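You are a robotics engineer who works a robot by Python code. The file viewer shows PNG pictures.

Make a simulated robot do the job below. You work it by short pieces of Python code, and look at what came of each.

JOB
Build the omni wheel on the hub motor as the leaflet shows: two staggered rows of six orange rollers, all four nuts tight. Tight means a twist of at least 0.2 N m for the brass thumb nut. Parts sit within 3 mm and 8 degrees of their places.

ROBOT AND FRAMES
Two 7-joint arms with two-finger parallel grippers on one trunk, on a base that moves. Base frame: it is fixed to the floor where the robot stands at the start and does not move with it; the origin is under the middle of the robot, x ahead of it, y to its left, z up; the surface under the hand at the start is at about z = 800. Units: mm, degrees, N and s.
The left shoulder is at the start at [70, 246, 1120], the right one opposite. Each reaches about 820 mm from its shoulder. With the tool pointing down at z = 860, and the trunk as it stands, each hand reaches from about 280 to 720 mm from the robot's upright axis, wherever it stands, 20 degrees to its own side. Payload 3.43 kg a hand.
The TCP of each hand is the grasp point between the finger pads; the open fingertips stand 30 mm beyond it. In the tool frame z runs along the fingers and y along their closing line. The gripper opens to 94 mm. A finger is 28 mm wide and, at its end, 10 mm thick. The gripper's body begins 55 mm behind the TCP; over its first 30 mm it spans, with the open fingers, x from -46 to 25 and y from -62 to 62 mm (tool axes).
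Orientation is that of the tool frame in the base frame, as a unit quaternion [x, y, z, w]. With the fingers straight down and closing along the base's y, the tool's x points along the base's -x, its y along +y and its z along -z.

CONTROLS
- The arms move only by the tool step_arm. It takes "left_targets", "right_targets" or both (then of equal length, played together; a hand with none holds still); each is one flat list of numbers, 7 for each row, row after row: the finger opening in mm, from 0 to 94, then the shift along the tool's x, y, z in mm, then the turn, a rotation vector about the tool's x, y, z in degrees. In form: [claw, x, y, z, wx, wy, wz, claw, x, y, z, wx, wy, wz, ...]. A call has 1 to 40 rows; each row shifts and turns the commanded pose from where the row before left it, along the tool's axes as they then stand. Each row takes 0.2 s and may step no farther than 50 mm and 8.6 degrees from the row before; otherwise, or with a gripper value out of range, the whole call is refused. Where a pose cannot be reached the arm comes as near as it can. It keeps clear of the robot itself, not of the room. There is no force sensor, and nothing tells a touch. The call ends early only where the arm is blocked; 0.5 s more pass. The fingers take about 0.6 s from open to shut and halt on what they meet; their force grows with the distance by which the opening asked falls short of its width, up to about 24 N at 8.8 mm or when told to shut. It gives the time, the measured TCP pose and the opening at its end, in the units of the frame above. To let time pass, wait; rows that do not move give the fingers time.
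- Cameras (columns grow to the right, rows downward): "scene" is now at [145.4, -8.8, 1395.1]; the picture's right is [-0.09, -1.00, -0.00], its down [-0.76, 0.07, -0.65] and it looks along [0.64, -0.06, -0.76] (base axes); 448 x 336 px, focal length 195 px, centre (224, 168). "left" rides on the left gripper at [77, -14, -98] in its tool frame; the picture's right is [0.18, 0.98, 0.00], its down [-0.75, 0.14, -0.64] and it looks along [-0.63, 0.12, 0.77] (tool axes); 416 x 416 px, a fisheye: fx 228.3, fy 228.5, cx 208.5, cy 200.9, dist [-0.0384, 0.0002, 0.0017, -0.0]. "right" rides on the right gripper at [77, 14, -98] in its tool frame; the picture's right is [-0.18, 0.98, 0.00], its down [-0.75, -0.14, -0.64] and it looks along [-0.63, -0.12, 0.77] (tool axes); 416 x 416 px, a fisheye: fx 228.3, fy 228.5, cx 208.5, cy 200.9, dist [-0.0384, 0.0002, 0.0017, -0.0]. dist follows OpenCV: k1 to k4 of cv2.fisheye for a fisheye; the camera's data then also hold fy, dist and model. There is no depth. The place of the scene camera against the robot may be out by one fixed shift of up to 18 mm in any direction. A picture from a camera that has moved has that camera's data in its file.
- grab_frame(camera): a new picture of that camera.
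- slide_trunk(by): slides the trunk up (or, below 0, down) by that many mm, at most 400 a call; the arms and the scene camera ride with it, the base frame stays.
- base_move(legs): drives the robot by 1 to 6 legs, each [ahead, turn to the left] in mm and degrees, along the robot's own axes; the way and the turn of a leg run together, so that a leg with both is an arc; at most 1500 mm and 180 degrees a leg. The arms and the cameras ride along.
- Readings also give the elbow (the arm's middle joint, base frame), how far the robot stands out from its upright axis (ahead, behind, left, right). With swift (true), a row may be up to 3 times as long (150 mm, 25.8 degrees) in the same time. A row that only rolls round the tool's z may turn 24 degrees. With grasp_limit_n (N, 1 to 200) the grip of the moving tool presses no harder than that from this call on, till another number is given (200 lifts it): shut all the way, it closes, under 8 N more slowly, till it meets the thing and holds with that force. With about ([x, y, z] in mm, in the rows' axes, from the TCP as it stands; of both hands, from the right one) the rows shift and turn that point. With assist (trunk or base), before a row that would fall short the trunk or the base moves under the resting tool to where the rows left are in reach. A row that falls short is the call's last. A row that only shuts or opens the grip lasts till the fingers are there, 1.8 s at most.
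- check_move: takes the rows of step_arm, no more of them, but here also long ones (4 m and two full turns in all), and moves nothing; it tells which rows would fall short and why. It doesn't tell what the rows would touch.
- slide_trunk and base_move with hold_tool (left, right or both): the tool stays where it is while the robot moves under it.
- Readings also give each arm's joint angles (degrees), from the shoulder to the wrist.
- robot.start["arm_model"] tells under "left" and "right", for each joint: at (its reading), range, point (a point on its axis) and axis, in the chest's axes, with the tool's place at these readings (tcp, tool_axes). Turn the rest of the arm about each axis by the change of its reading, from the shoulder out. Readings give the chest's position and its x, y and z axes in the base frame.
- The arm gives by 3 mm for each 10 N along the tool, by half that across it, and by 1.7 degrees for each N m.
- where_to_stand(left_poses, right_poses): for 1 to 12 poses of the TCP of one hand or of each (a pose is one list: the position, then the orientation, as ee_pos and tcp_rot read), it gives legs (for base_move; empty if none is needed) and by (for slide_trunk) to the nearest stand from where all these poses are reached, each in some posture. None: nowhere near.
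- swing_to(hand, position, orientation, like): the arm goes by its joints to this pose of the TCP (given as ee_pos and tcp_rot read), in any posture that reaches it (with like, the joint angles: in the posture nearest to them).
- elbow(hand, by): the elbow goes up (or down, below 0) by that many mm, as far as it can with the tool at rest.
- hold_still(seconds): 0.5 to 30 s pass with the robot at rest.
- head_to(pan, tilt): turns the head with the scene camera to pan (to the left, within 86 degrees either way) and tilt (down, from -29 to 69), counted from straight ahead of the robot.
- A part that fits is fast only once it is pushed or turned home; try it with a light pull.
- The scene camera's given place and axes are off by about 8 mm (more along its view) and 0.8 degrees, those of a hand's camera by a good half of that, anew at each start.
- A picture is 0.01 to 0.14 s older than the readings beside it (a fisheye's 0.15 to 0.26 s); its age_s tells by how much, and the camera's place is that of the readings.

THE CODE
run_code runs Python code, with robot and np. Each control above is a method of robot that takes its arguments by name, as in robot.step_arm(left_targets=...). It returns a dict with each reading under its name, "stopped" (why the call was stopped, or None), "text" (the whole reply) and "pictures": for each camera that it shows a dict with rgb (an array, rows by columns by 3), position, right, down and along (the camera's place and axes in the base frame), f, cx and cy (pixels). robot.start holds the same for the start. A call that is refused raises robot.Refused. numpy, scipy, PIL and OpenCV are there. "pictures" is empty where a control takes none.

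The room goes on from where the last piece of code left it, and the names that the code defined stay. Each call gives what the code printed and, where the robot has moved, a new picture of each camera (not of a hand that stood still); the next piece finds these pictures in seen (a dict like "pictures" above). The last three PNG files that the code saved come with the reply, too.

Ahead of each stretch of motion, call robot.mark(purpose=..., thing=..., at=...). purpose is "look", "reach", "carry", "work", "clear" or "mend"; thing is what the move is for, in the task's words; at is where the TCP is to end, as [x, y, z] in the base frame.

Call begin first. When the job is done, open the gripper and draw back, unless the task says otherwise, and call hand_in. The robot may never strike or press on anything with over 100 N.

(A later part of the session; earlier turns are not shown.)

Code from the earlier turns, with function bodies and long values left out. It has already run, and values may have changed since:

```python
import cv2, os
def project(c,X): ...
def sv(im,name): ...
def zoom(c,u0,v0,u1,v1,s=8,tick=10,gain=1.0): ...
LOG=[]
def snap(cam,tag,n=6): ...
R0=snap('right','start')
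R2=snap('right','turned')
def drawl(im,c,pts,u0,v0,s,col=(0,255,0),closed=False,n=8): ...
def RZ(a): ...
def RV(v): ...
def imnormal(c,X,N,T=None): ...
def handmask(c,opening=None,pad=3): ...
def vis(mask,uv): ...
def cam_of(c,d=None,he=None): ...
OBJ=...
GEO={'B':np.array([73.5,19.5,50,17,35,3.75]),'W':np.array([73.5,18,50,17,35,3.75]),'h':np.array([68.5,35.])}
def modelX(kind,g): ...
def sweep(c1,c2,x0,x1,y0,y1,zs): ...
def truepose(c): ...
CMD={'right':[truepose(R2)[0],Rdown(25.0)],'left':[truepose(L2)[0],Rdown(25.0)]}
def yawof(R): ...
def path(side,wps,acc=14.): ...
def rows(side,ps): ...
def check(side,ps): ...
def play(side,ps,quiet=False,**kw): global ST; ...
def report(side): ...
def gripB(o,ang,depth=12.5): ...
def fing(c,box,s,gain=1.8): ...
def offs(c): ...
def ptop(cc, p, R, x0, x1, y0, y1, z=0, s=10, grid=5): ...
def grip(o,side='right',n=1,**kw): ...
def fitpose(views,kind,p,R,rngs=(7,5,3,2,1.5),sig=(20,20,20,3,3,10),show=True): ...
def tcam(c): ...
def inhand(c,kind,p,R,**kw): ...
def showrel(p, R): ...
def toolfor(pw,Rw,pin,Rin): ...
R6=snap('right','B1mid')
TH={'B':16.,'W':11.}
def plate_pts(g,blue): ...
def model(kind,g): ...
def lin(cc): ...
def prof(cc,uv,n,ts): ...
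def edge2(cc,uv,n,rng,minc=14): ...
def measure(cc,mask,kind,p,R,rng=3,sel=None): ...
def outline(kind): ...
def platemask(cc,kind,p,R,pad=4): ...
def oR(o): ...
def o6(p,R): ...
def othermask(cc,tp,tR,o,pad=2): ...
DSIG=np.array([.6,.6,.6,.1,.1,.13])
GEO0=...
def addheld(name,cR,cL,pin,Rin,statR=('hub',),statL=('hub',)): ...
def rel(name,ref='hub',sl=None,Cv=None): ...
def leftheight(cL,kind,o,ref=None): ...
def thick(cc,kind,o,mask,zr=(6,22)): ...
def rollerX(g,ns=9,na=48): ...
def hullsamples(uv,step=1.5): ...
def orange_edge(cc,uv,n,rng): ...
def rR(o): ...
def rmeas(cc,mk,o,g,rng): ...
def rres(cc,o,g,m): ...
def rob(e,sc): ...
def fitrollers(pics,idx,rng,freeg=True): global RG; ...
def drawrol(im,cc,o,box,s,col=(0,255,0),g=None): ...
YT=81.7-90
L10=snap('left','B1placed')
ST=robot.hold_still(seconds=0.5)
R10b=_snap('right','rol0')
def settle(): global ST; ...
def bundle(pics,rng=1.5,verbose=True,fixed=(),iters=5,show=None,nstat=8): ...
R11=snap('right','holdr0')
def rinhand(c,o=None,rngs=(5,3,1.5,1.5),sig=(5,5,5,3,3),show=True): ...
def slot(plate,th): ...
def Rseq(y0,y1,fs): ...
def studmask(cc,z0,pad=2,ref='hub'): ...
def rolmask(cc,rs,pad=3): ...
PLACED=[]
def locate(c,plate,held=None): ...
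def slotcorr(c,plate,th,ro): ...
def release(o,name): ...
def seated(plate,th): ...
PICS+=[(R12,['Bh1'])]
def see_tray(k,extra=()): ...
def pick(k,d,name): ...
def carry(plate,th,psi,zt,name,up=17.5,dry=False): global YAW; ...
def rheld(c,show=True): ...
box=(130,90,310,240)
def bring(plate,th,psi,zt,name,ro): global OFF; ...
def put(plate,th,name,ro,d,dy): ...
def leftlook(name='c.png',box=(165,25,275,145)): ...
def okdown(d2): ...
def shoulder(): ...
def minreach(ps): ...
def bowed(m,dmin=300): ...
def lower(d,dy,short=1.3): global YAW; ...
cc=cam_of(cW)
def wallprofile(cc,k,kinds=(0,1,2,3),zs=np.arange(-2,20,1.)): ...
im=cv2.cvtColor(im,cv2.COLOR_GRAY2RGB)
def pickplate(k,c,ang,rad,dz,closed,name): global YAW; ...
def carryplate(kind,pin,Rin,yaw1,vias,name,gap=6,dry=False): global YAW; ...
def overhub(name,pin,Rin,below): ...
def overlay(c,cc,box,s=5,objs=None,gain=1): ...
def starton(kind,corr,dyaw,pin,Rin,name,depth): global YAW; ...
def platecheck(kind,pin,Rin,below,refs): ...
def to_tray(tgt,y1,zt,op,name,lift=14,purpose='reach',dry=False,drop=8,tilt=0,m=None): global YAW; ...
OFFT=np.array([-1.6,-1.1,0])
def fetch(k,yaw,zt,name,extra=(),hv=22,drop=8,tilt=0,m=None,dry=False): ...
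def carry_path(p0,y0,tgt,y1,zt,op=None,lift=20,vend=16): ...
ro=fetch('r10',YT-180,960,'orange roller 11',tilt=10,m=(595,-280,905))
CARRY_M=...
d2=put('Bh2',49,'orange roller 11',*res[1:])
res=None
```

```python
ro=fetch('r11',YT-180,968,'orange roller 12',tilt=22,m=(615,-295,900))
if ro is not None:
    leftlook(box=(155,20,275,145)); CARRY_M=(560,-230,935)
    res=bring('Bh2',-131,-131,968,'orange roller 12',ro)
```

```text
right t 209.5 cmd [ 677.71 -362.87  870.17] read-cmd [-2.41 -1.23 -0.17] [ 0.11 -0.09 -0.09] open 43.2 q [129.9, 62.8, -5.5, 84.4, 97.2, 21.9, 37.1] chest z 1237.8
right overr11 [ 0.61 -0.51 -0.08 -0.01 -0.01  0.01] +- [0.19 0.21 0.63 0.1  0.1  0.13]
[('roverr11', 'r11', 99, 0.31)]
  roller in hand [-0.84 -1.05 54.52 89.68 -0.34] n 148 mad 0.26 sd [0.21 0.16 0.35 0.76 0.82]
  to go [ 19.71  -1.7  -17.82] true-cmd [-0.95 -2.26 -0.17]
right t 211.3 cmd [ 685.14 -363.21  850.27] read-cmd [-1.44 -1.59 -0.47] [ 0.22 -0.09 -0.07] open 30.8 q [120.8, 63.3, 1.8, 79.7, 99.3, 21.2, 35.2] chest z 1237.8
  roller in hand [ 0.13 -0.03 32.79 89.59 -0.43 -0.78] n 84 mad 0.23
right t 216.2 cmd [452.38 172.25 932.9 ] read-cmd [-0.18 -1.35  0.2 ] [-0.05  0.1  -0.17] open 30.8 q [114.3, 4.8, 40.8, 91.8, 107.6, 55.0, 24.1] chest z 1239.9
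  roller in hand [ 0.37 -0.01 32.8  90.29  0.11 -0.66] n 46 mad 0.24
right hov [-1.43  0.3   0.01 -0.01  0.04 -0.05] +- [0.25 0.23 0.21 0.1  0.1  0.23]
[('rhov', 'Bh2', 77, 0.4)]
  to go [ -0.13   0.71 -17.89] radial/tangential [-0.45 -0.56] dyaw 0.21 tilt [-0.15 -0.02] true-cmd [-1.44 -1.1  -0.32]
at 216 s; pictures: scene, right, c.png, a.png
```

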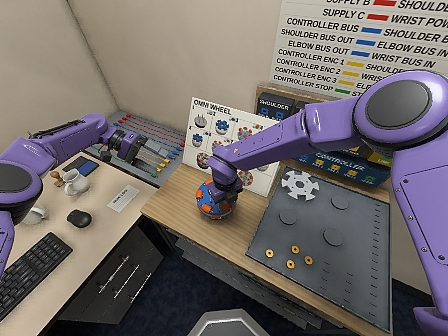

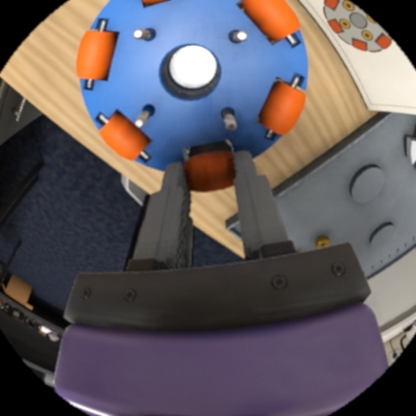

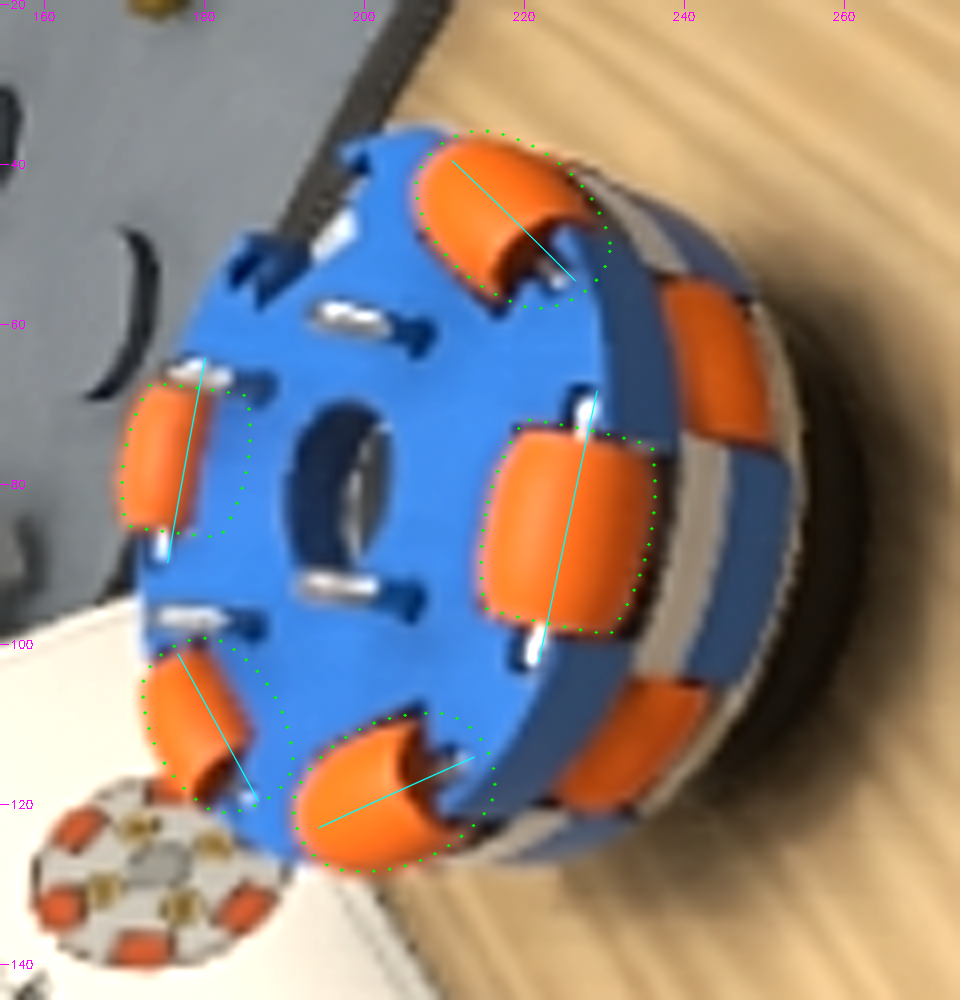

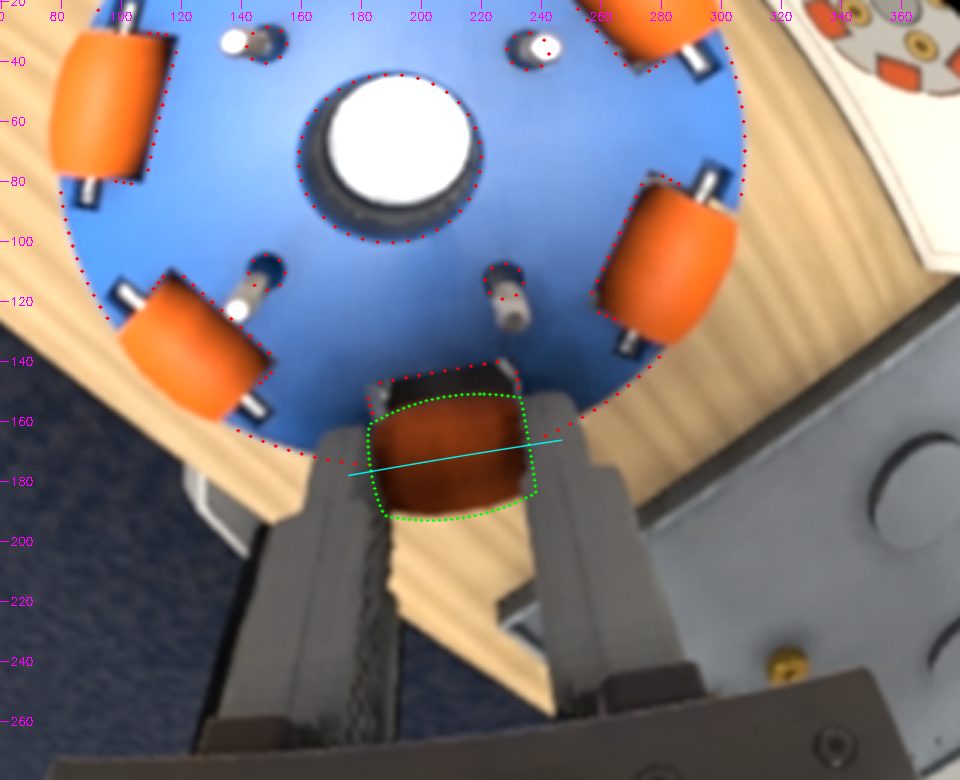

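```python
d2=put('Bh2',-131,'orange roller 12',*res[1:]); res=None
if okdown(d2):
    release(40,'orange roller 12'); PLACED.append(seated('Bh2',-131))
    o=OBJ['W1']; sp=o[3]-270; psi=sp-90; g=o[:3]+RZ(sp)[:,0]*43.2+[0,0,22.5]; print(o,sp,psi,g)
    if to_tray(g+[0,0,32]-OFFT,psi,962,76,'second white plate',m=(610,-75,918)):
        cW=snap('right','overW1'); cW['dsig']=DSIG*2
        for rng in (4,2,1.5): bundle([(cW,['W1'])],rng,rng==1.5,fixed=('he','o','g'),iters=3)
        PICS.append((cW,['W1'])); leftlook(box=(155,20,275,145))
        sv(overlay(cW,cam_of(cW),(0,0,416,290),3,{'W':OBJ['W1']}),'a.png'); print(offs(cW))
```

```text
right t 218.2 cmd [452.28 172.82 916.81] read-cmd [ 0.72 -1.32  0.09] [ 0.1   0.05 -0.28] open 30.8 q [112.2, 4.1, 40.2, 90.6, 106.8, 53.6, 25.1] chest z 1239.9
right down [-1.28  0.56  0.26  0.    0.03  0.  ] +- [0.25 0.23 0.21 0.1  0.1  0.25]
[('rdown', 'Bh2', 62, 0.28)]
  to go [-0.62 -0.12 -2.15] radial/tangential [ 0.5  -0.39] dyaw 0.15 tilt [-0.09  0.11] true-cmd [-0.88 -0.91  0.03]
[690.9  -68.84 826.71 132.62] -137.37624133171119 -227.37624133171119 [659.11 -98.09 849.21]
right t 223.8 cmd [660.71 -96.99 881.21] read-cmd [-0.81 -2.21  0.99] [0.05 0.1  0.2 ] open 76.1 q [110.4, 33.0, 19.4, 75.8, 121.5, 50.9, 70.1] chest z 1239.1
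right overW1 [-0.42  0.63 -0.68 -0.02  0.1  -0.06] +- [0.16 0.15 0.2  0.14 0.12 0.08]
[('roverW1', 'W1', 200, 0.13)]
(array([-0.82, -1.72, -0.07]), array([0.02, 0.23, 0.04]))
at 224 s; pictures: scene, right, b.png, c.png, a.png
```

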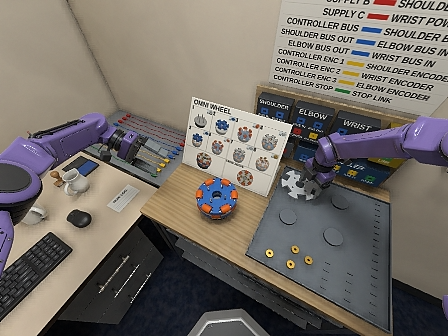

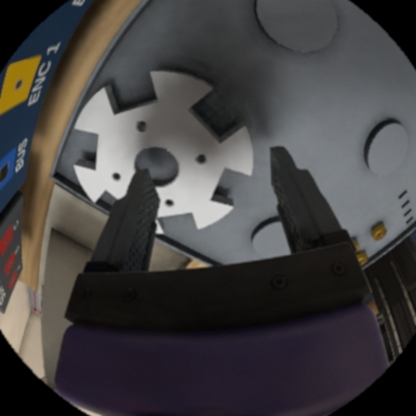

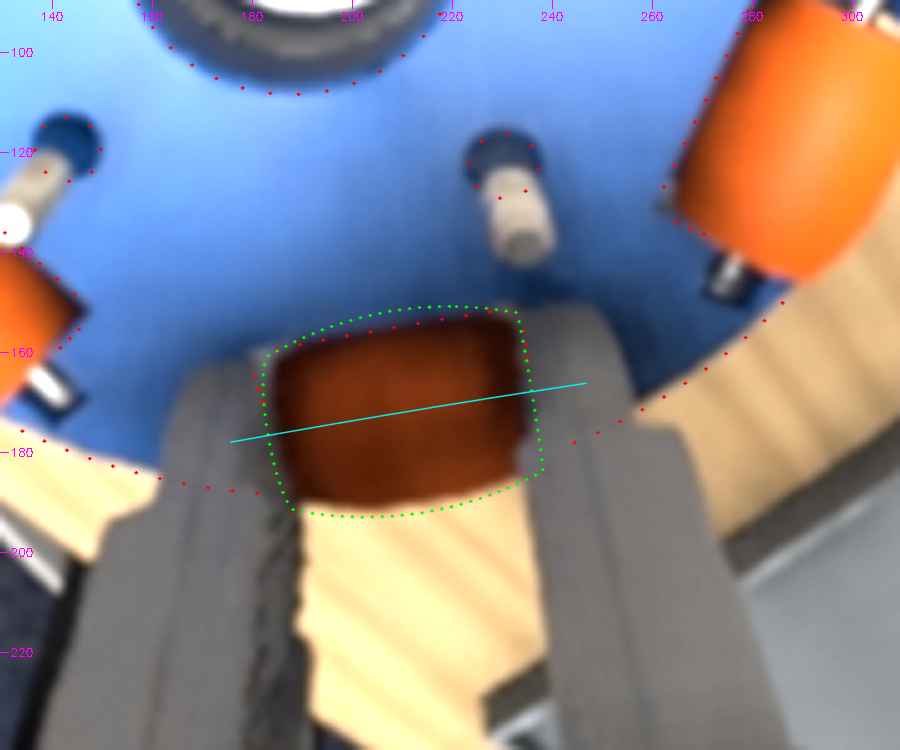

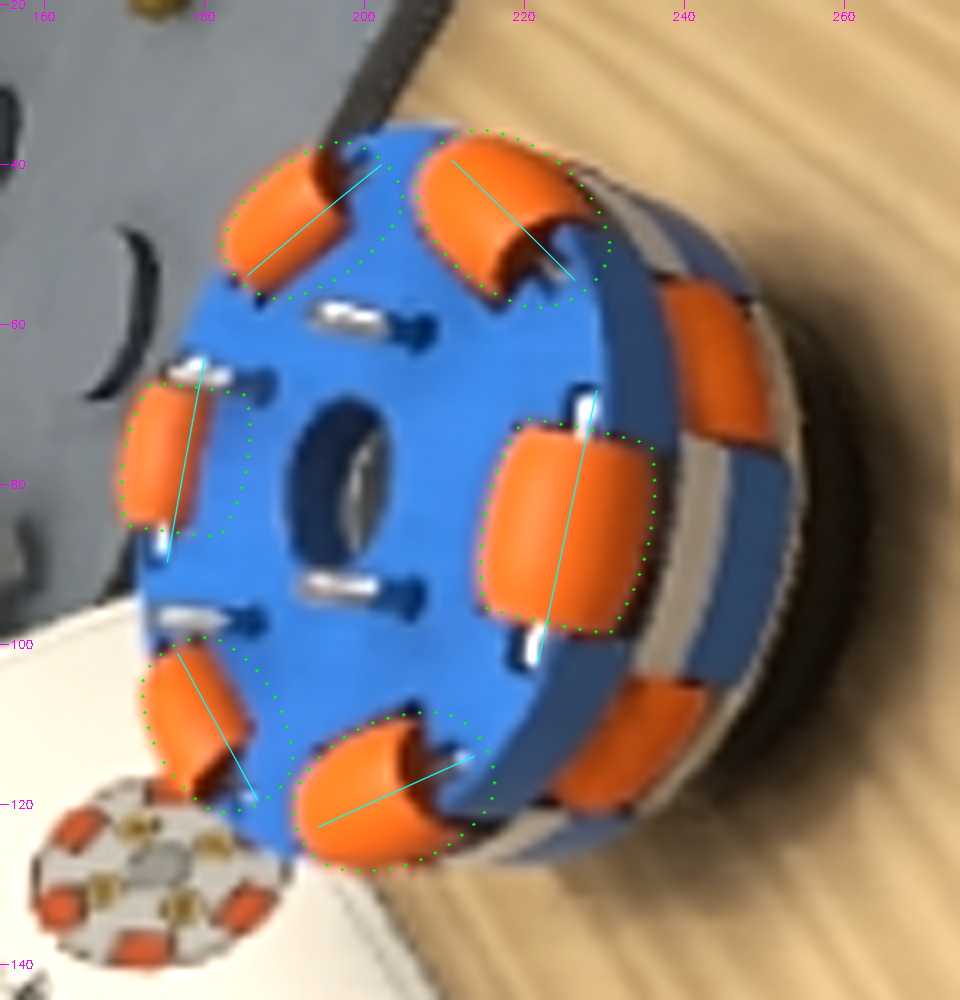

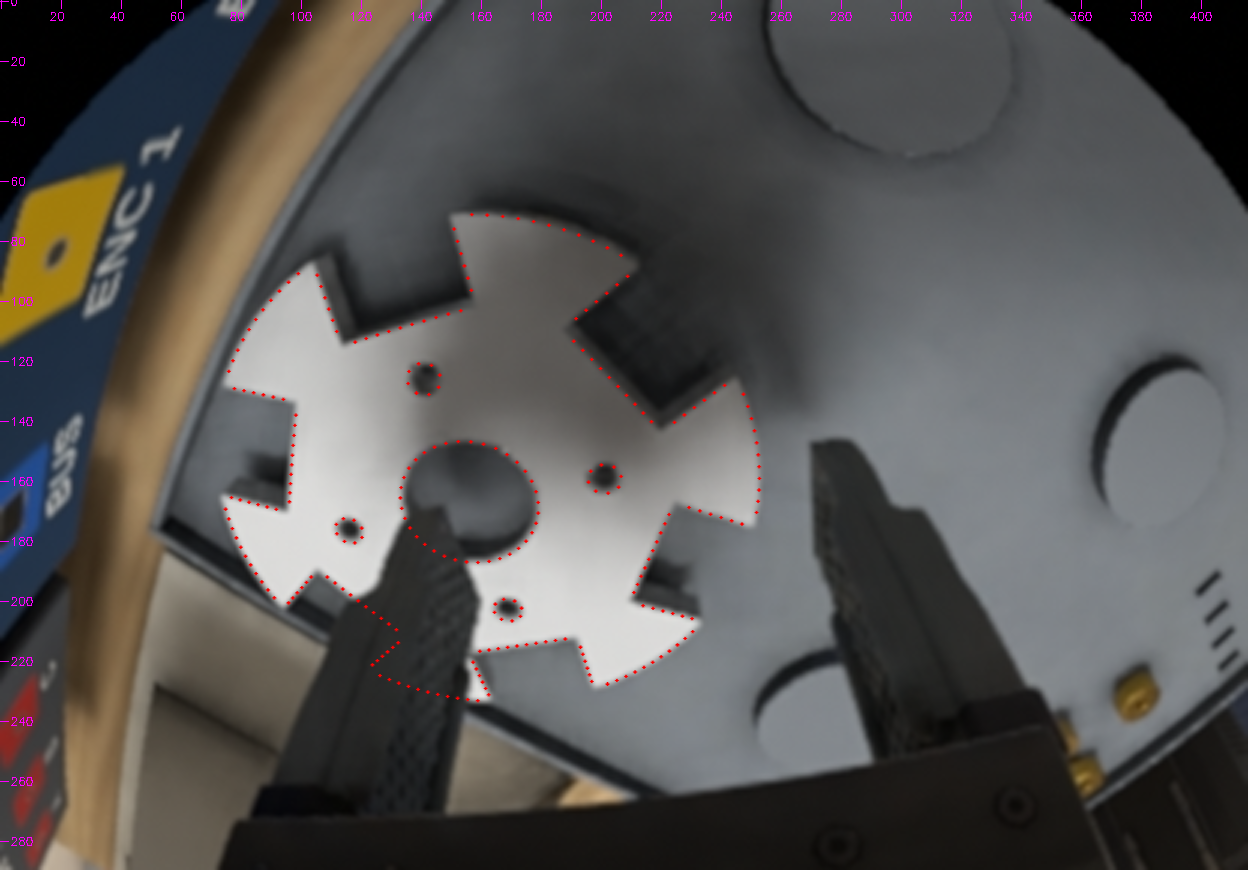

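```python
pin,Rin=pickplate('W1',cW,sp,43.2,22.5,48,'second white plate')
HC=np.array([492.6,220.6])+[1.2,0.6]
if 59<ST['right_opening']<64 and carryplate('W',pin,Rin,169.1,[(590,-88,888,.25),(505,-25,932,.55)],'second white plate'):
    pin,Rin,d,cR,cL=overhub('Wov2',pin,Rin,'Bh2')
```

```text
to go [ -0.78   0.62 -31.93]
right t 225.8 cmd [660.05 -96.47 849.29] read-cmd [-1.55 -1.83 -0.59] [0.15 0.06 0.2 ] open 62.1 q [104.8, 32.2, 21.1, 72.5, 121.8, 48.4, 70.6] chest z 1239.1
  fit W n 176 mad 0.11 inl 0.97 moved [ 0.02  0.36 -0.16 -0.01 -0.01 -0.87] sd [0.06 0.06 0.1  0.09 0.11 0.05]
  in hand [  0.12 -42.9   22.22] normal [-0.15  0.15] xaxis 179.17
(17, 'every row is in reach') turn 35.648803695101606 [[692.0, -68.0, 835.0], [690.0, -68.0, 847.0], [675.0, -71.0, 855.0], [647.0, -76.0, 866.0], [610.0, -80.0, 881.0], [574.0, -71.0, 897.0], [542.0, -52.0, 913.0], [517.0, -22.0, 926.0], [505.0, 15.0, 934.0], [502.0, 54.0, 937.0], [500.0, 93.0, 939.0], [498.0, 132.0, 942.0], [496.0, 171.0, 944.0], [495.0, 203.0, 946.0], [494.0, 221.0, 943.0], [494.0, 221.0, 933.0], [494.0, 221.0, 927.0]]
right t 230.7 cmd [484.97 179.22 949.23] read-cmd [ 0.03 -1.22 -0.23] [-0.01 -0.11 -0.32] open 62.1 q [117.0, 1.8, 36.7, 85.9, 117.8, 55.7, 75.4] chest z 1238.8
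  fit W n 175 mad 0.11 inl 0.98 moved [ 0.15  0.02  0.06 -0.02  0.01  0.04] sd [0.06 0.06 0.1  0.09 0.11 0.05]
  in hand [  0.27 -42.88  22.27] normal [-0.17  0.13] xaxis 179.21
right Wov2 [-0.33  1.    0.19 -0.03  0.   -0.01] +- [0.27 0.26 0.38 0.09 0.09 0.17]
('o', 'Wov2') [492.95 220.54 926.64 168.74   0.    -0.33] +- [0.23 0.26 0.35 0.17 0.13 0.12]
left Wov2 [-0.16 -0.57  0.2  -0.01  0.01 -0.03] +- [0.42 0.42 0.45 0.08 0.09 0.1 ]
[('rWov2', 'Wov2', 175, 0.13), ('rWov2', 'Bh2', 13, 0.17), ('lWov2', 'Wov2', 165, 0.15), ('lWov2', 'Bh2', 15, 0.16)]
Wov2 - hub [ 0.3  -0.21 84.62 -0.39] tilt [ 0.   -0.33] sd 
Wov2 - Bh2 [ 0.25  0.04 40.74 -0.46] tilt [ 0.   -0.33] sd 
true-cmd (array([-1.28, -0.55, -0.32]), array([-0.03, -0.12, -0.32]))
at 231 s; pictures: scene, right, a.png, b.png
```

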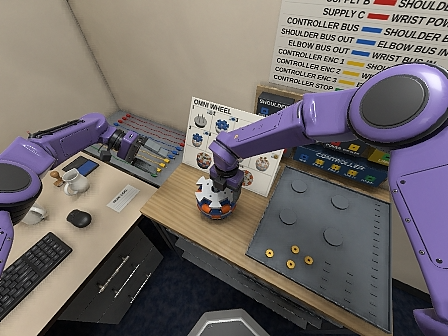

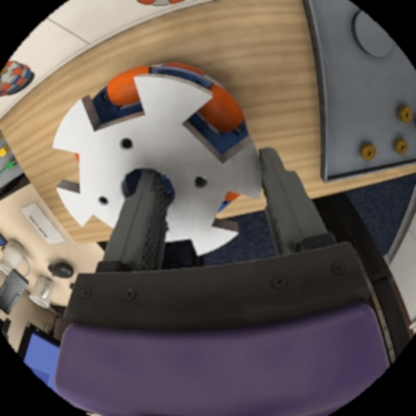

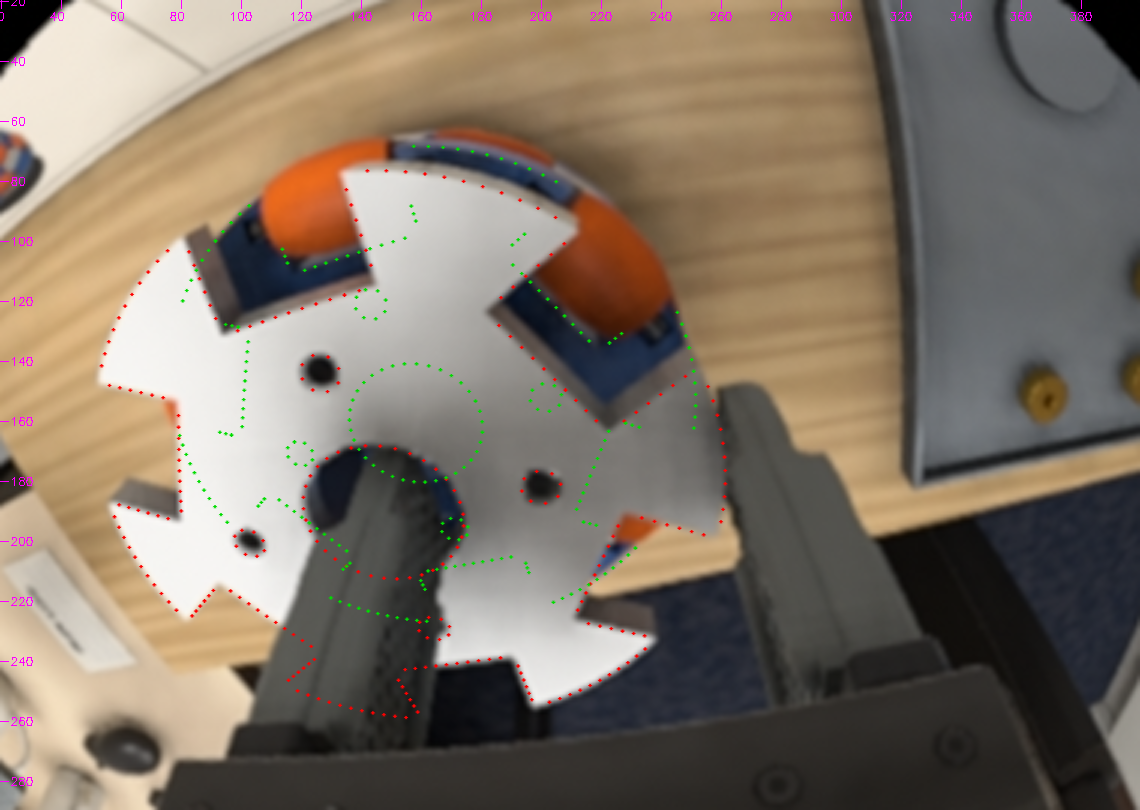

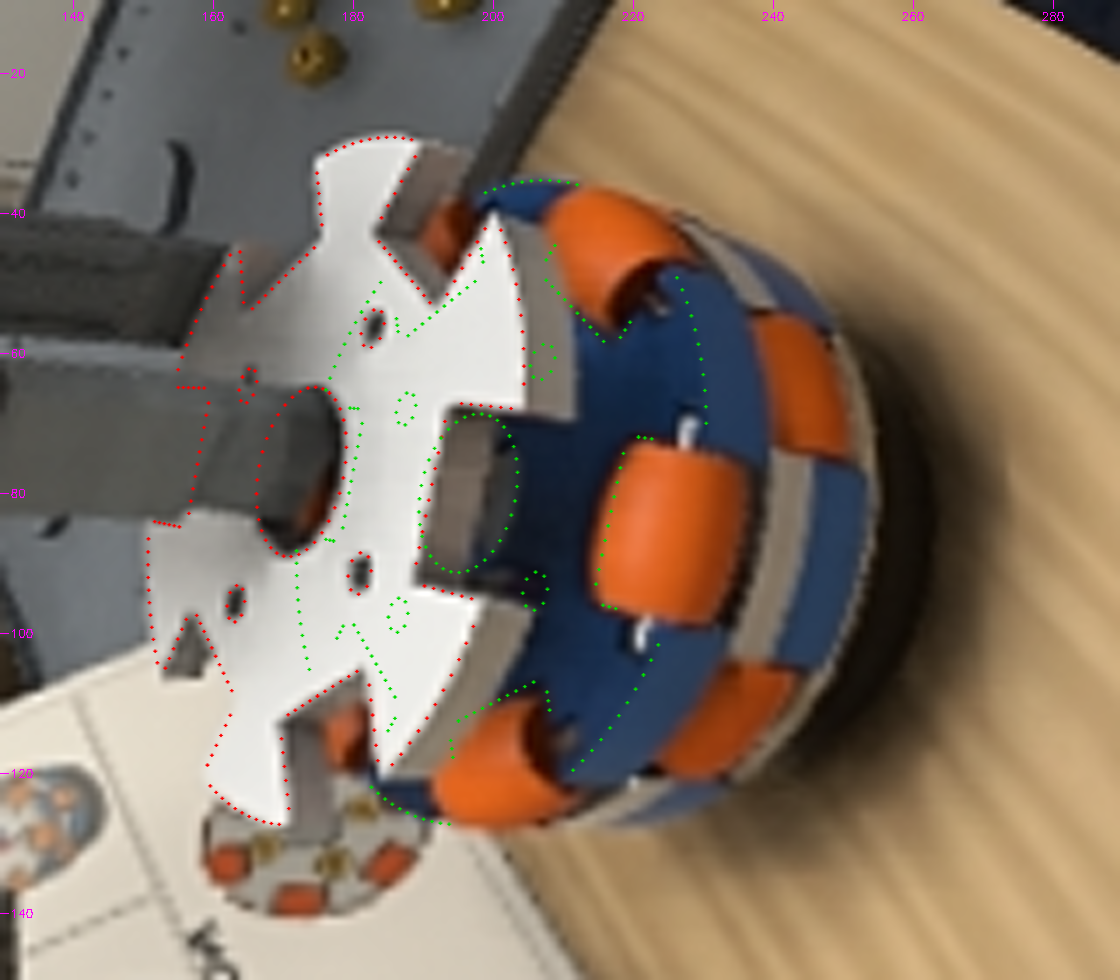

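```python
sl_=starton('W',(-0.2,0.05),0.35,pin,Rin,'second white plate',11); print(sl_)
o=OBJ['Wov2'].copy(); o[:3]+=[-.2,.05,-11]; L_=snap('left','in'); o=leftheight(L_,'W',o,cL['d']); print(o)
if sl_[0]<0.4 and sl_[1]<0.5 and o[2]<OBJ['Wov2'][2]-9.7:
    p=CMD['right'][0].copy(); dz=OBJ['Wov2'][2]-11-897.0
    robot.mark(purpose='carry',thing='second white plate',at=np.round(p-[0,0,dz],1).tolist())
    play('right',path('right',[(p-[0,0,dz-9],None,None,6),(p-[0,0,dz],None,None,2.5)]),quiet=True); settle(); report('right')
    c,L_,o,o2=platecheck('W',pin,Rin,'Bh2',cL['d'])
```

```text
right t 232.7 cmd [485.02 179.22 938.23] read-cmd [-0.82 -1.22  0.07] [-0.13 -0.1   0.01] open 62.1 q [115.5, 1.4, 36.3, 85.1, 117.3, 55.0, 75.3] chest z 1238.8
  fit W n 176 mad 0.12 inl 0.98 moved [-0.01 -0.03  0.03  0.   -0.02  0.01] sd [0.06 0.06 0.1  0.09 0.11 0.05]
  in hand [  0.25 -42.9   22.31] normal [-0.15  0.13] xaxis 179.22
(np.float64(0.04522209961816494), np.float64(0.02441820359670469))
  fit W n 163 mad 0.14 inl 0.99 moved [-0.11  0.13  0.43 -0.21  0.11  0.37] sd [0.2  0.48 0.3  0.15 0.15 0.26]
[492.64 220.71 916.07 169.11  -0.21  -0.22]
right t 235.0 cmd [485.02 179.22 919.6 ] read-cmd [-1.42 -0.52  1.5 ] [-0.13 -0.1   0.01] open 62.1 q [112.9, 0.7, 35.7, 83.6, 116.7, 53.5, 76.2] chest z 1238.8
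  fit W n 173 mad 0.12 inl 0.94 moved [-0.01 -0.04  0.03  0.03 -0.02  0.01] sd [0.06 0.06 0.1  0.09 0.11 0.05]
  in hand [  0.26 -42.92  22.3 ] normal [-0.15  0.16] xaxis 179.23
plate by readings [492.52 220.09 897.67 169.32  -0.05  -0.28]
  fit W n 166 mad 0.14 inl 0.99 moved [-0.19  0.67 -0.47 -0.2  -0.04 -0.17] sd [0.2  0.48 0.33 0.16 0.16 0.25]
plate by left [492.32 220.76 897.2  169.15  -0.25  -0.33]
at 235 s; pictures: scene, right, a.png, b.png
```

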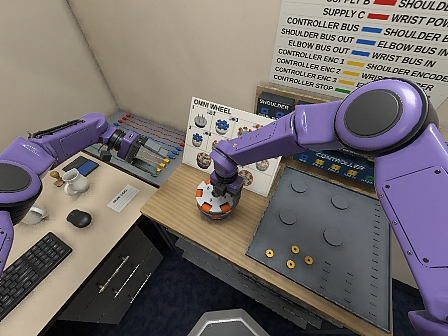

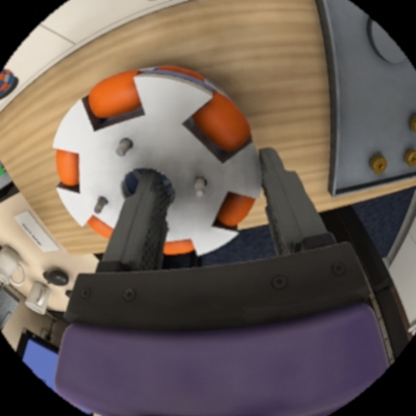

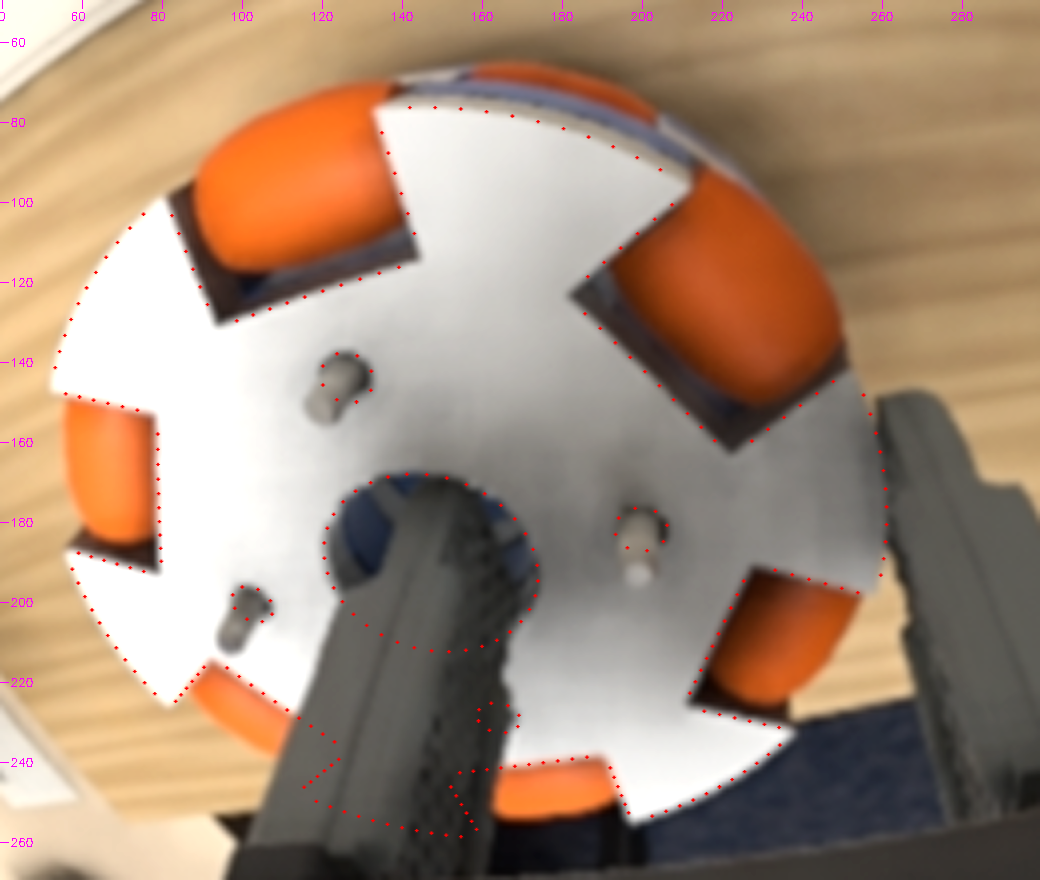

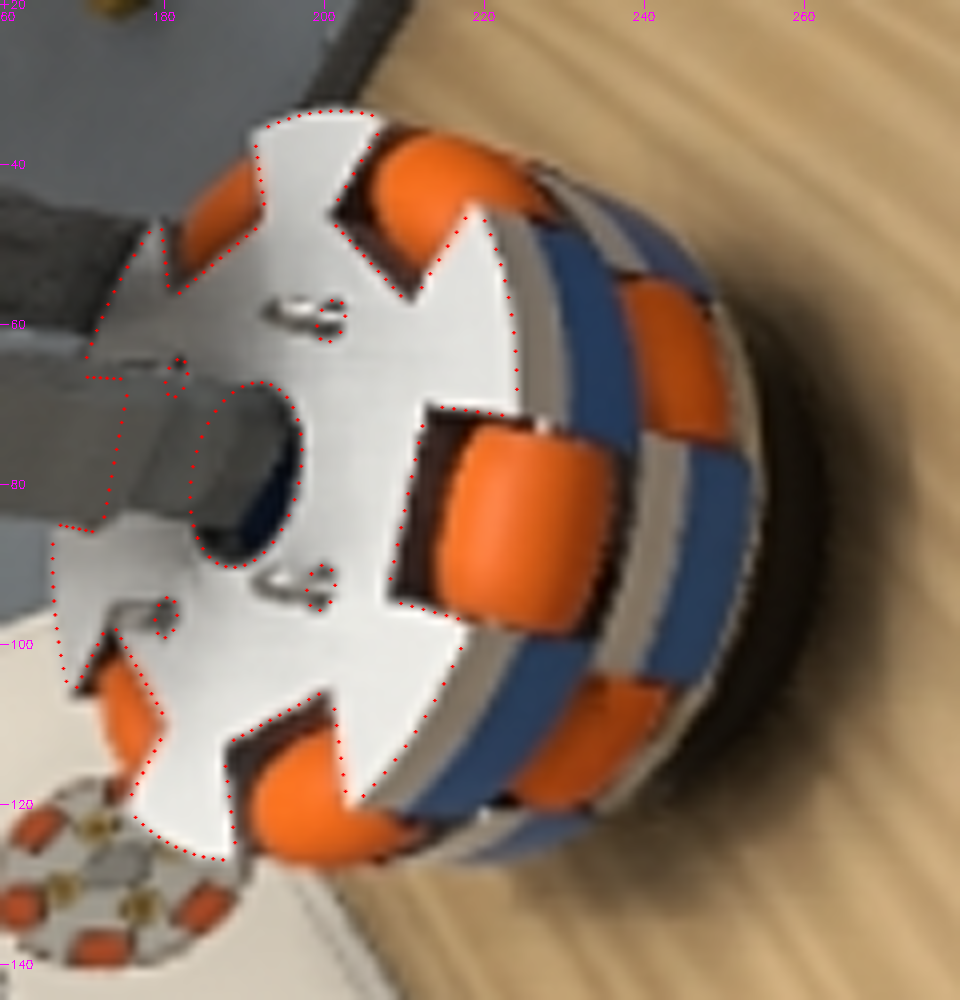

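```python
NUT=[np.array([379.0,-9.5,823,0]),np.array([369,-78,823,0]),np.array([420.5,-85,823,0]),np.array([400.5,-129,823,0])]
c11=cam_of(R11)
sv(zoom(R11,265,50,385,180,9,10),'a.png')
sv(np.hstack([ptop(c11,n[:3],np.eye(3),-20,20,-20,20,0,10) for n in NUT[1:]]),'b.png')
sv(zoom(L10,150,0,215,35,16,5),'c.png')
```

```text
at 235 s; pictures: a.png, b.png, c.png
```

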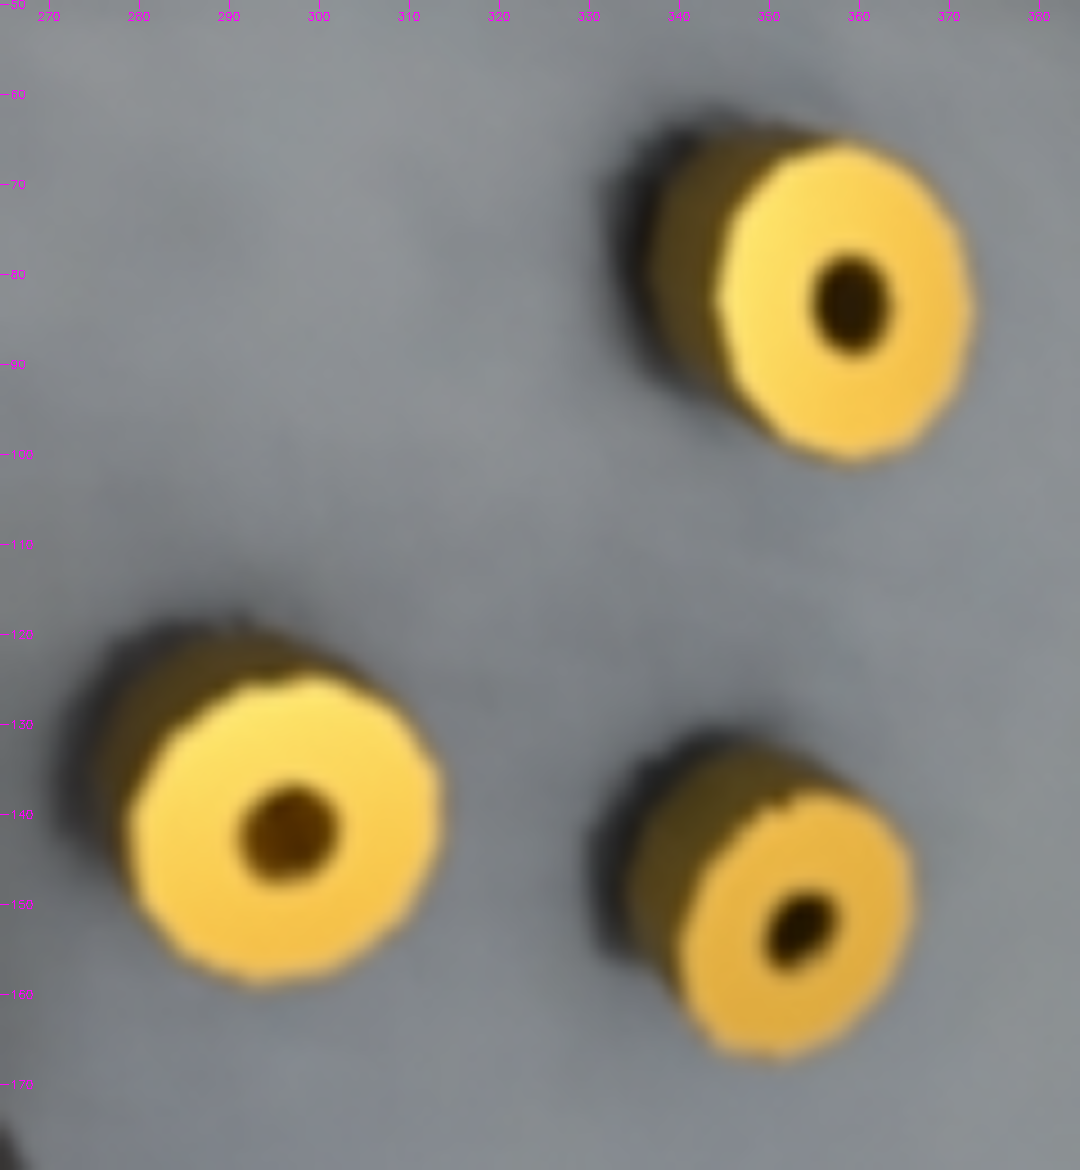

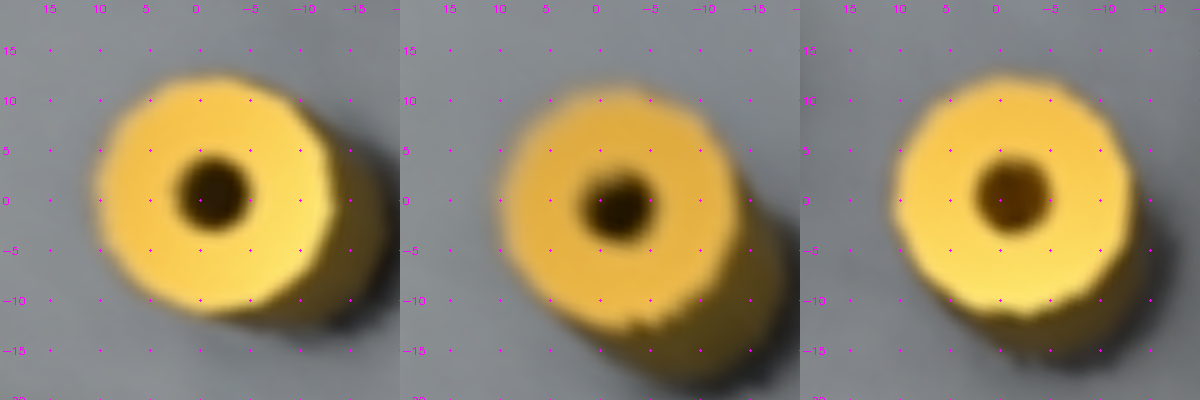

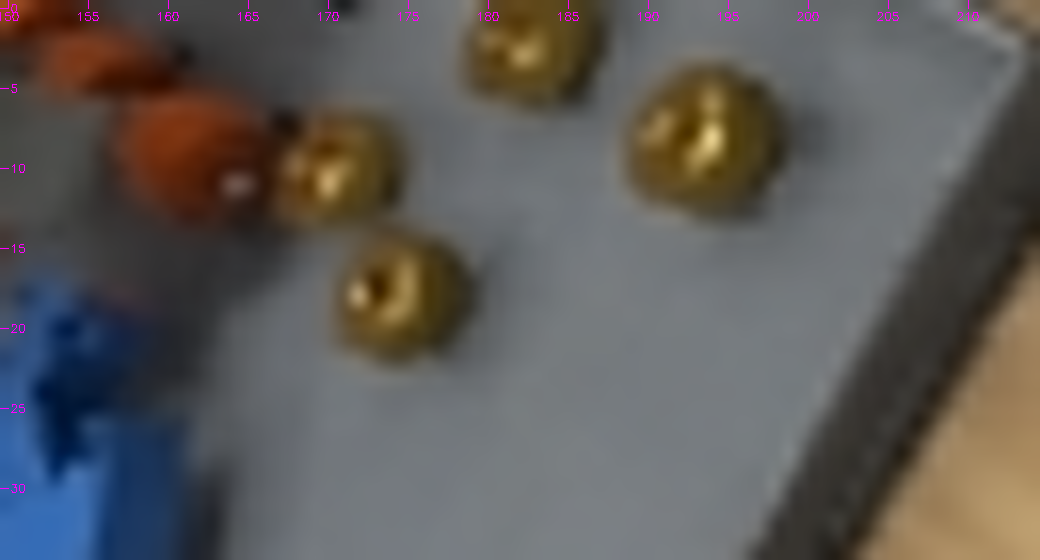

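```python
_model=model
def model(kind,g):
    if kind!='n': return _model(kind,g)
    A=np.radians(np.arange(0,360,5)); N=np.stack([np.cos(A),np.sin(A),0*A],1); B=N[::3]
    return np.vstack([N*g[0],B*g[1]]),np.vstack([N,-B]),np.r_[np.zeros(len(N),int),np.full(len(B),4)]
GEO['n']=np.array([11.8,3.9]); GEO0['n']=(np.array([11.8,3.9]),np.array([.5,.5])); TH['n']=12.
for i,n in enumerate(NUT): OBJ['n%d'%i]=n+[0,-1,0,0]
NS=['n0','n1','n2','n3']
R11['dsig']=DSIG*2
near=[(c,nm) for c,nm in PICS if c['tag'] in ('rol0','overr1','overr2','overr3') and c['cam']=='right']
NP=[(c,list(nm)+NS) for c,nm in near]+[(R11,['r1','r2','r3','r4','r5','B2']+NS),(R6,NS),(R0,NS+['B2']),(R2,NS+['B2','B1'])]
fx=('he',('g','r'),('g','B'),('g','W'))+tuple(('o',k) for k in OBJ if k not in NS)
keep=R6['d'].copy(); R6['dmu']=keep; R6['dsig']=DSIG*0.3
for rng in (3,2,1.5): bundle(NP,rng,rng==1.5,fixed=fx,iters=3,show=('o','g'),nstat=20)
def nutshape(cc,o,R=np.eye(3),mask=None):
    A=np.radians(np.arange(0,360,3)); N=np.stack([np.cos(A),np.sin(A),0*A],1)@R.T; X=o[:3]+N*GEO['n'][0]
    uv,n=imnormal(cc,X,N,np.cross(R[:,2],N)); t,ok=edge2(cc,uv,n,1.5); sc=((project(cc,X+N)-uv)*n).sum(1); r=t/sc
    if mask is not None: ok&=vis(mask,uv)
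    return A[ok],r[ok]
for k in NS[1:]:
    A,r=nutshape(cam_of(R11),OBJ[k]); out=[]
    for h in (8,10,12,14,16,18,20,24):
        M=np.stack([np.cos(h*A),np.sin(h*A),A*0+1,np.cos(A),np.sin(A),np.cos(2*A),np.sin(2*A)],1); x=np.linalg.lstsq(M,r,rcond=None)[0]; out.append('%d:%.3f@%.1f'%(h,np.hypot(*x[:2]),np.degrees(np.arctan2(x[1],x[0]))/h))
    print(k,len(A),' '.join(out))
cc=cam_of(R11); box=(265,50,385,180); im=zoom(R11,*box,9,10,1.5); A=np.radians(np.arange(0,361,10))
for k in NS[1:]:
    for z,col in ((0,(255,0,0)),(10,(0,255,0)),(16,(0,255,255))): drawl(im,cc,OBJ[k][:3]+np.stack([np.cos(A)*GEO['n'][0],np.sin(A)*GEO['n'][0],0*A-z],1),box[0],box[1],9,col,n=2)
sv(im,'a.png')
```

```text
Traceback (most recent call last):
  File "code74", line 15, in <module>
    for rng in (3,2,1.5): bundle(NP,rng,rng==1.5,fixed=fx,iters=3,show=('o','g'),nstat=20)
                          ~~~~~~^^^^^^^^^^^^^^^^^^^^^^^^^^^^^^^^^^^^^^^^^^^^^^^^^^^^^^^^^^
  File "code33", line 49, in bundle
    for q,s in sl.items(): V[q]+=dx[s]
                           ^^^^^^^^^^^
numpy._core._exceptions._UFuncOutputCastingError: Cannot cast ufunc 'add' output from dtype('float64') to dtype('int64') with casting rule 'same_kind'
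at 235 s; pictures: none, as the robot has not moved
```

```python
for k in NS: OBJ[k]=OBJ[k].astype(float)
for rng in (3,2,1.5): bundle(NP,rng,rng==1.5,fixed=fx,iters=3,show=('o','g'),nstat=20)
def nutshape(cc,o,R=np.eye(3),mask=None):
    A=np.radians(np.arange(0,360,3)); N=np.stack([np.cos(A),np.sin(A),0*A],1)@R.T; X=o[:3]+N*GEO['n'][0]
    uv,n=imnormal(cc,X,N,np.cross(R[:,2],N)); t,ok=edge2(cc,uv,n,1.5); sc=((project(cc,X+N)-uv)*n).sum(1); r=t/sc
    if mask is not None: ok&=vis(mask,uv)
    return A[ok],r[ok]
for k in NS[1:]:
    A,r=nutshape(cam_of(R11),OBJ[k]); out=[]
    for h in (8,10,12,14,16,18,20,24):
        M=np.stack([np.cos(h*A),np.sin(h*A),A*0+1,np.cos(A),np.sin(A),np.cos(2*A),np.sin(2*A)],1); x=np.linalg.lstsq(M,r,rcond=None)[0]; out.append('%d:%.3f@%.1f'%(h,np.hypot(*x[:2]),np.degrees(np.arctan2(x[1],x[0]))/h))
    print(k,len(A),' '.join(out))
cc=cam_of(R11); box=(265,50,385,180); im=zoom(R11,*box,9,10,1.5); A=np.radians(np.arange(0,361,10))
for k in NS[1:]:
    for z,col in ((0,(255,0,0)),(10,(0,255,0)),(16,(0,255,255))): drawl(im,cc,OBJ[k][:3]+np.stack([np.cos(A)*GEO['n'][0],np.sin(A)*GEO['n'][0],0*A-z],1),box[0],box[1],9,col,n=2)
sv(im,'a.png')
```

```text
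('o', 'n0') [380.24  -7.73 820.63 -14.87] +- [ 0.14  0.17  0.23 18.33]
('g', 'n') [11.76  3.95] +- [0.03 0.04]
('o', 'n1') [370.05 -77.09 820.73  -5.1 ] +- [0.11 0.14 0.22 8.22]
('o', 'n2') [421.43 -84.65 820.64  -2.23] +- [ 0.15  0.13  0.21 19.92]
('o', 'n3') [ 402.15 -129.1   820.63   -2.64] +- [ 0.13  0.1   0.22 19.89]
[('rholdr0', 'r5', 79, 0.18), ('rholdr0', 'B2', 17, 0.46), ('rholdr0', 'n1', 92, 0.14), ('rholdr0', 'n2', 92, 0.13), ('rholdr0', 'n3', 90, 0.17), ('rB1mid', 'n0', 81, 0.08), ('rB1mid', 'n1', 63, 0.34), ('rB1mid', 'n2', 61, 0.28), ('rB1mid', 'n3', 63, 0.35), ('rstart', 'n0', 50, 0.06), ('rstart', 'n1', 40, 0.07), ('rstart', 'n2', 19, 0.08), ('rstart', 'n3', 39, 0.08), ('rstart', 'B2', 165, 0.14), ('rturned', 'n0', 43, 0.27), ('rturned', 'n1', 47, 0.17), ('rturned', 'n2', 42, 0.08), ('rturned', 'n3', 43, 0.06), ('rturned', 'B2', 125, 0.13), ('rturned', 'B1', 121, 0.18)]
n1 120 8:0.014@-19.9 10:0.020@10.5 12:0.109@-7.5 14:0.004@5.3 16:0.005@-0.2 18:0.004@-3.3 20:0.004@6.2 24:0.015@-6.7
n2 120 8:0.035@-0.3 10:0.012@-14.8 12:0.107@-7.9 14:0.012@-5.6 16:0.021@-2.1 18:0.015@-4.5 20:0.010@-2.6 24:0.007@0.4
n3 120 8:0.011@17.2 10:0.017@13.0 12:0.111@9.4 14:0.008@0.9 16:0.006@4.8 18:0.025@2.5 20:0.008@4.1 24:0.014@-6.8
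at 235 s; pictures: a.png
```

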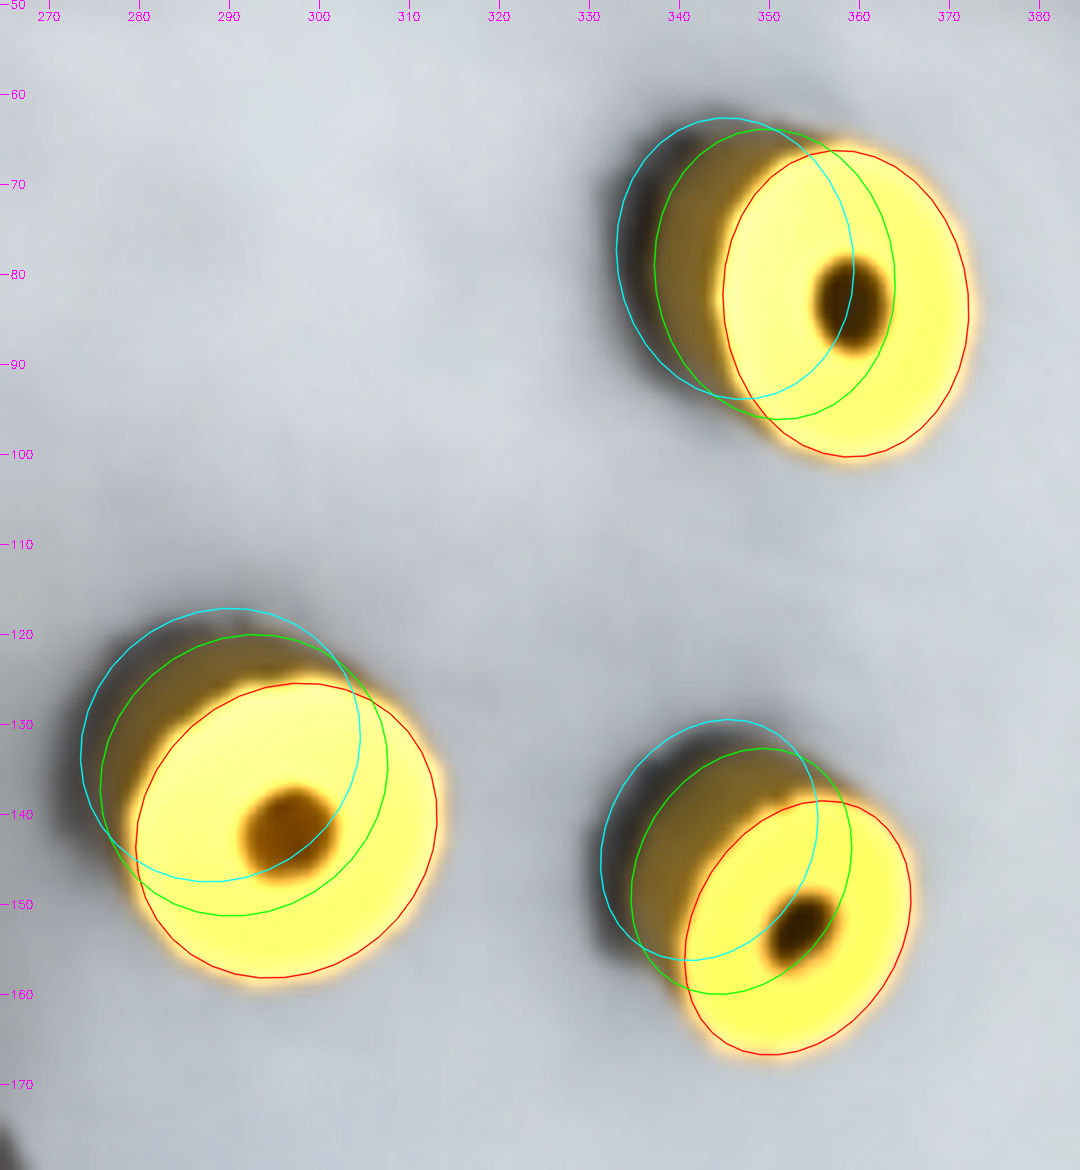

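```python
hovs=[c for c in LOG if c['cam']=='right' and c['tag'] in ('hov','down') and 'd' in c and c['tp'][2]>912]
h=OBJ['hub']; tips=[[] for j in range(4)]; tiles=[]
for c in hovs:
    cc=cam_of(c)
    if np.linalg.norm(cc['position'][:2]-h[:2])>40: continue
    row=[]
    for j in range(4):
        t0=h[:3]+RZ(h[3]+90*j)[:,0]*36+[0,0,68]; uv=project(cc,t0)
        im=ptop(cc,t0,np.eye(3),-7,7,-7,7,0,12,50); cv2.circle(im,(84,84),30,(255,0,0),1); row.append(im)
    tiles.append(np.hstack(row))
sv(np.vstack(tiles),'a.png'); print(len(tiles))
for c in (R6,[c for c,nm in PICS if c['tag']=='overr1'][0],R10b):
    A,r=nutshape(cam_of(c),OBJ['n0'],mask=handmask(c)); M=np.stack([np.cos(12*A),np.sin(12*A),A*0+1,np.cos(A),np.sin(A),np.cos(2*A),np.sin(2*A)],1); x=np.linalg.lstsq(M,r,rcond=None)[0]; print(len(A),np.hypot(*x[:2]),np.degrees(np.arctan2(x[1],x[0]))/12)
```

```text
6
120 0.03819192024799959 -7.387337969887688
120 0.08169616205303898 -8.031700905611325
105 0.0887794269741987 -6.599992905953614
at 235 s; pictures: a.png
```

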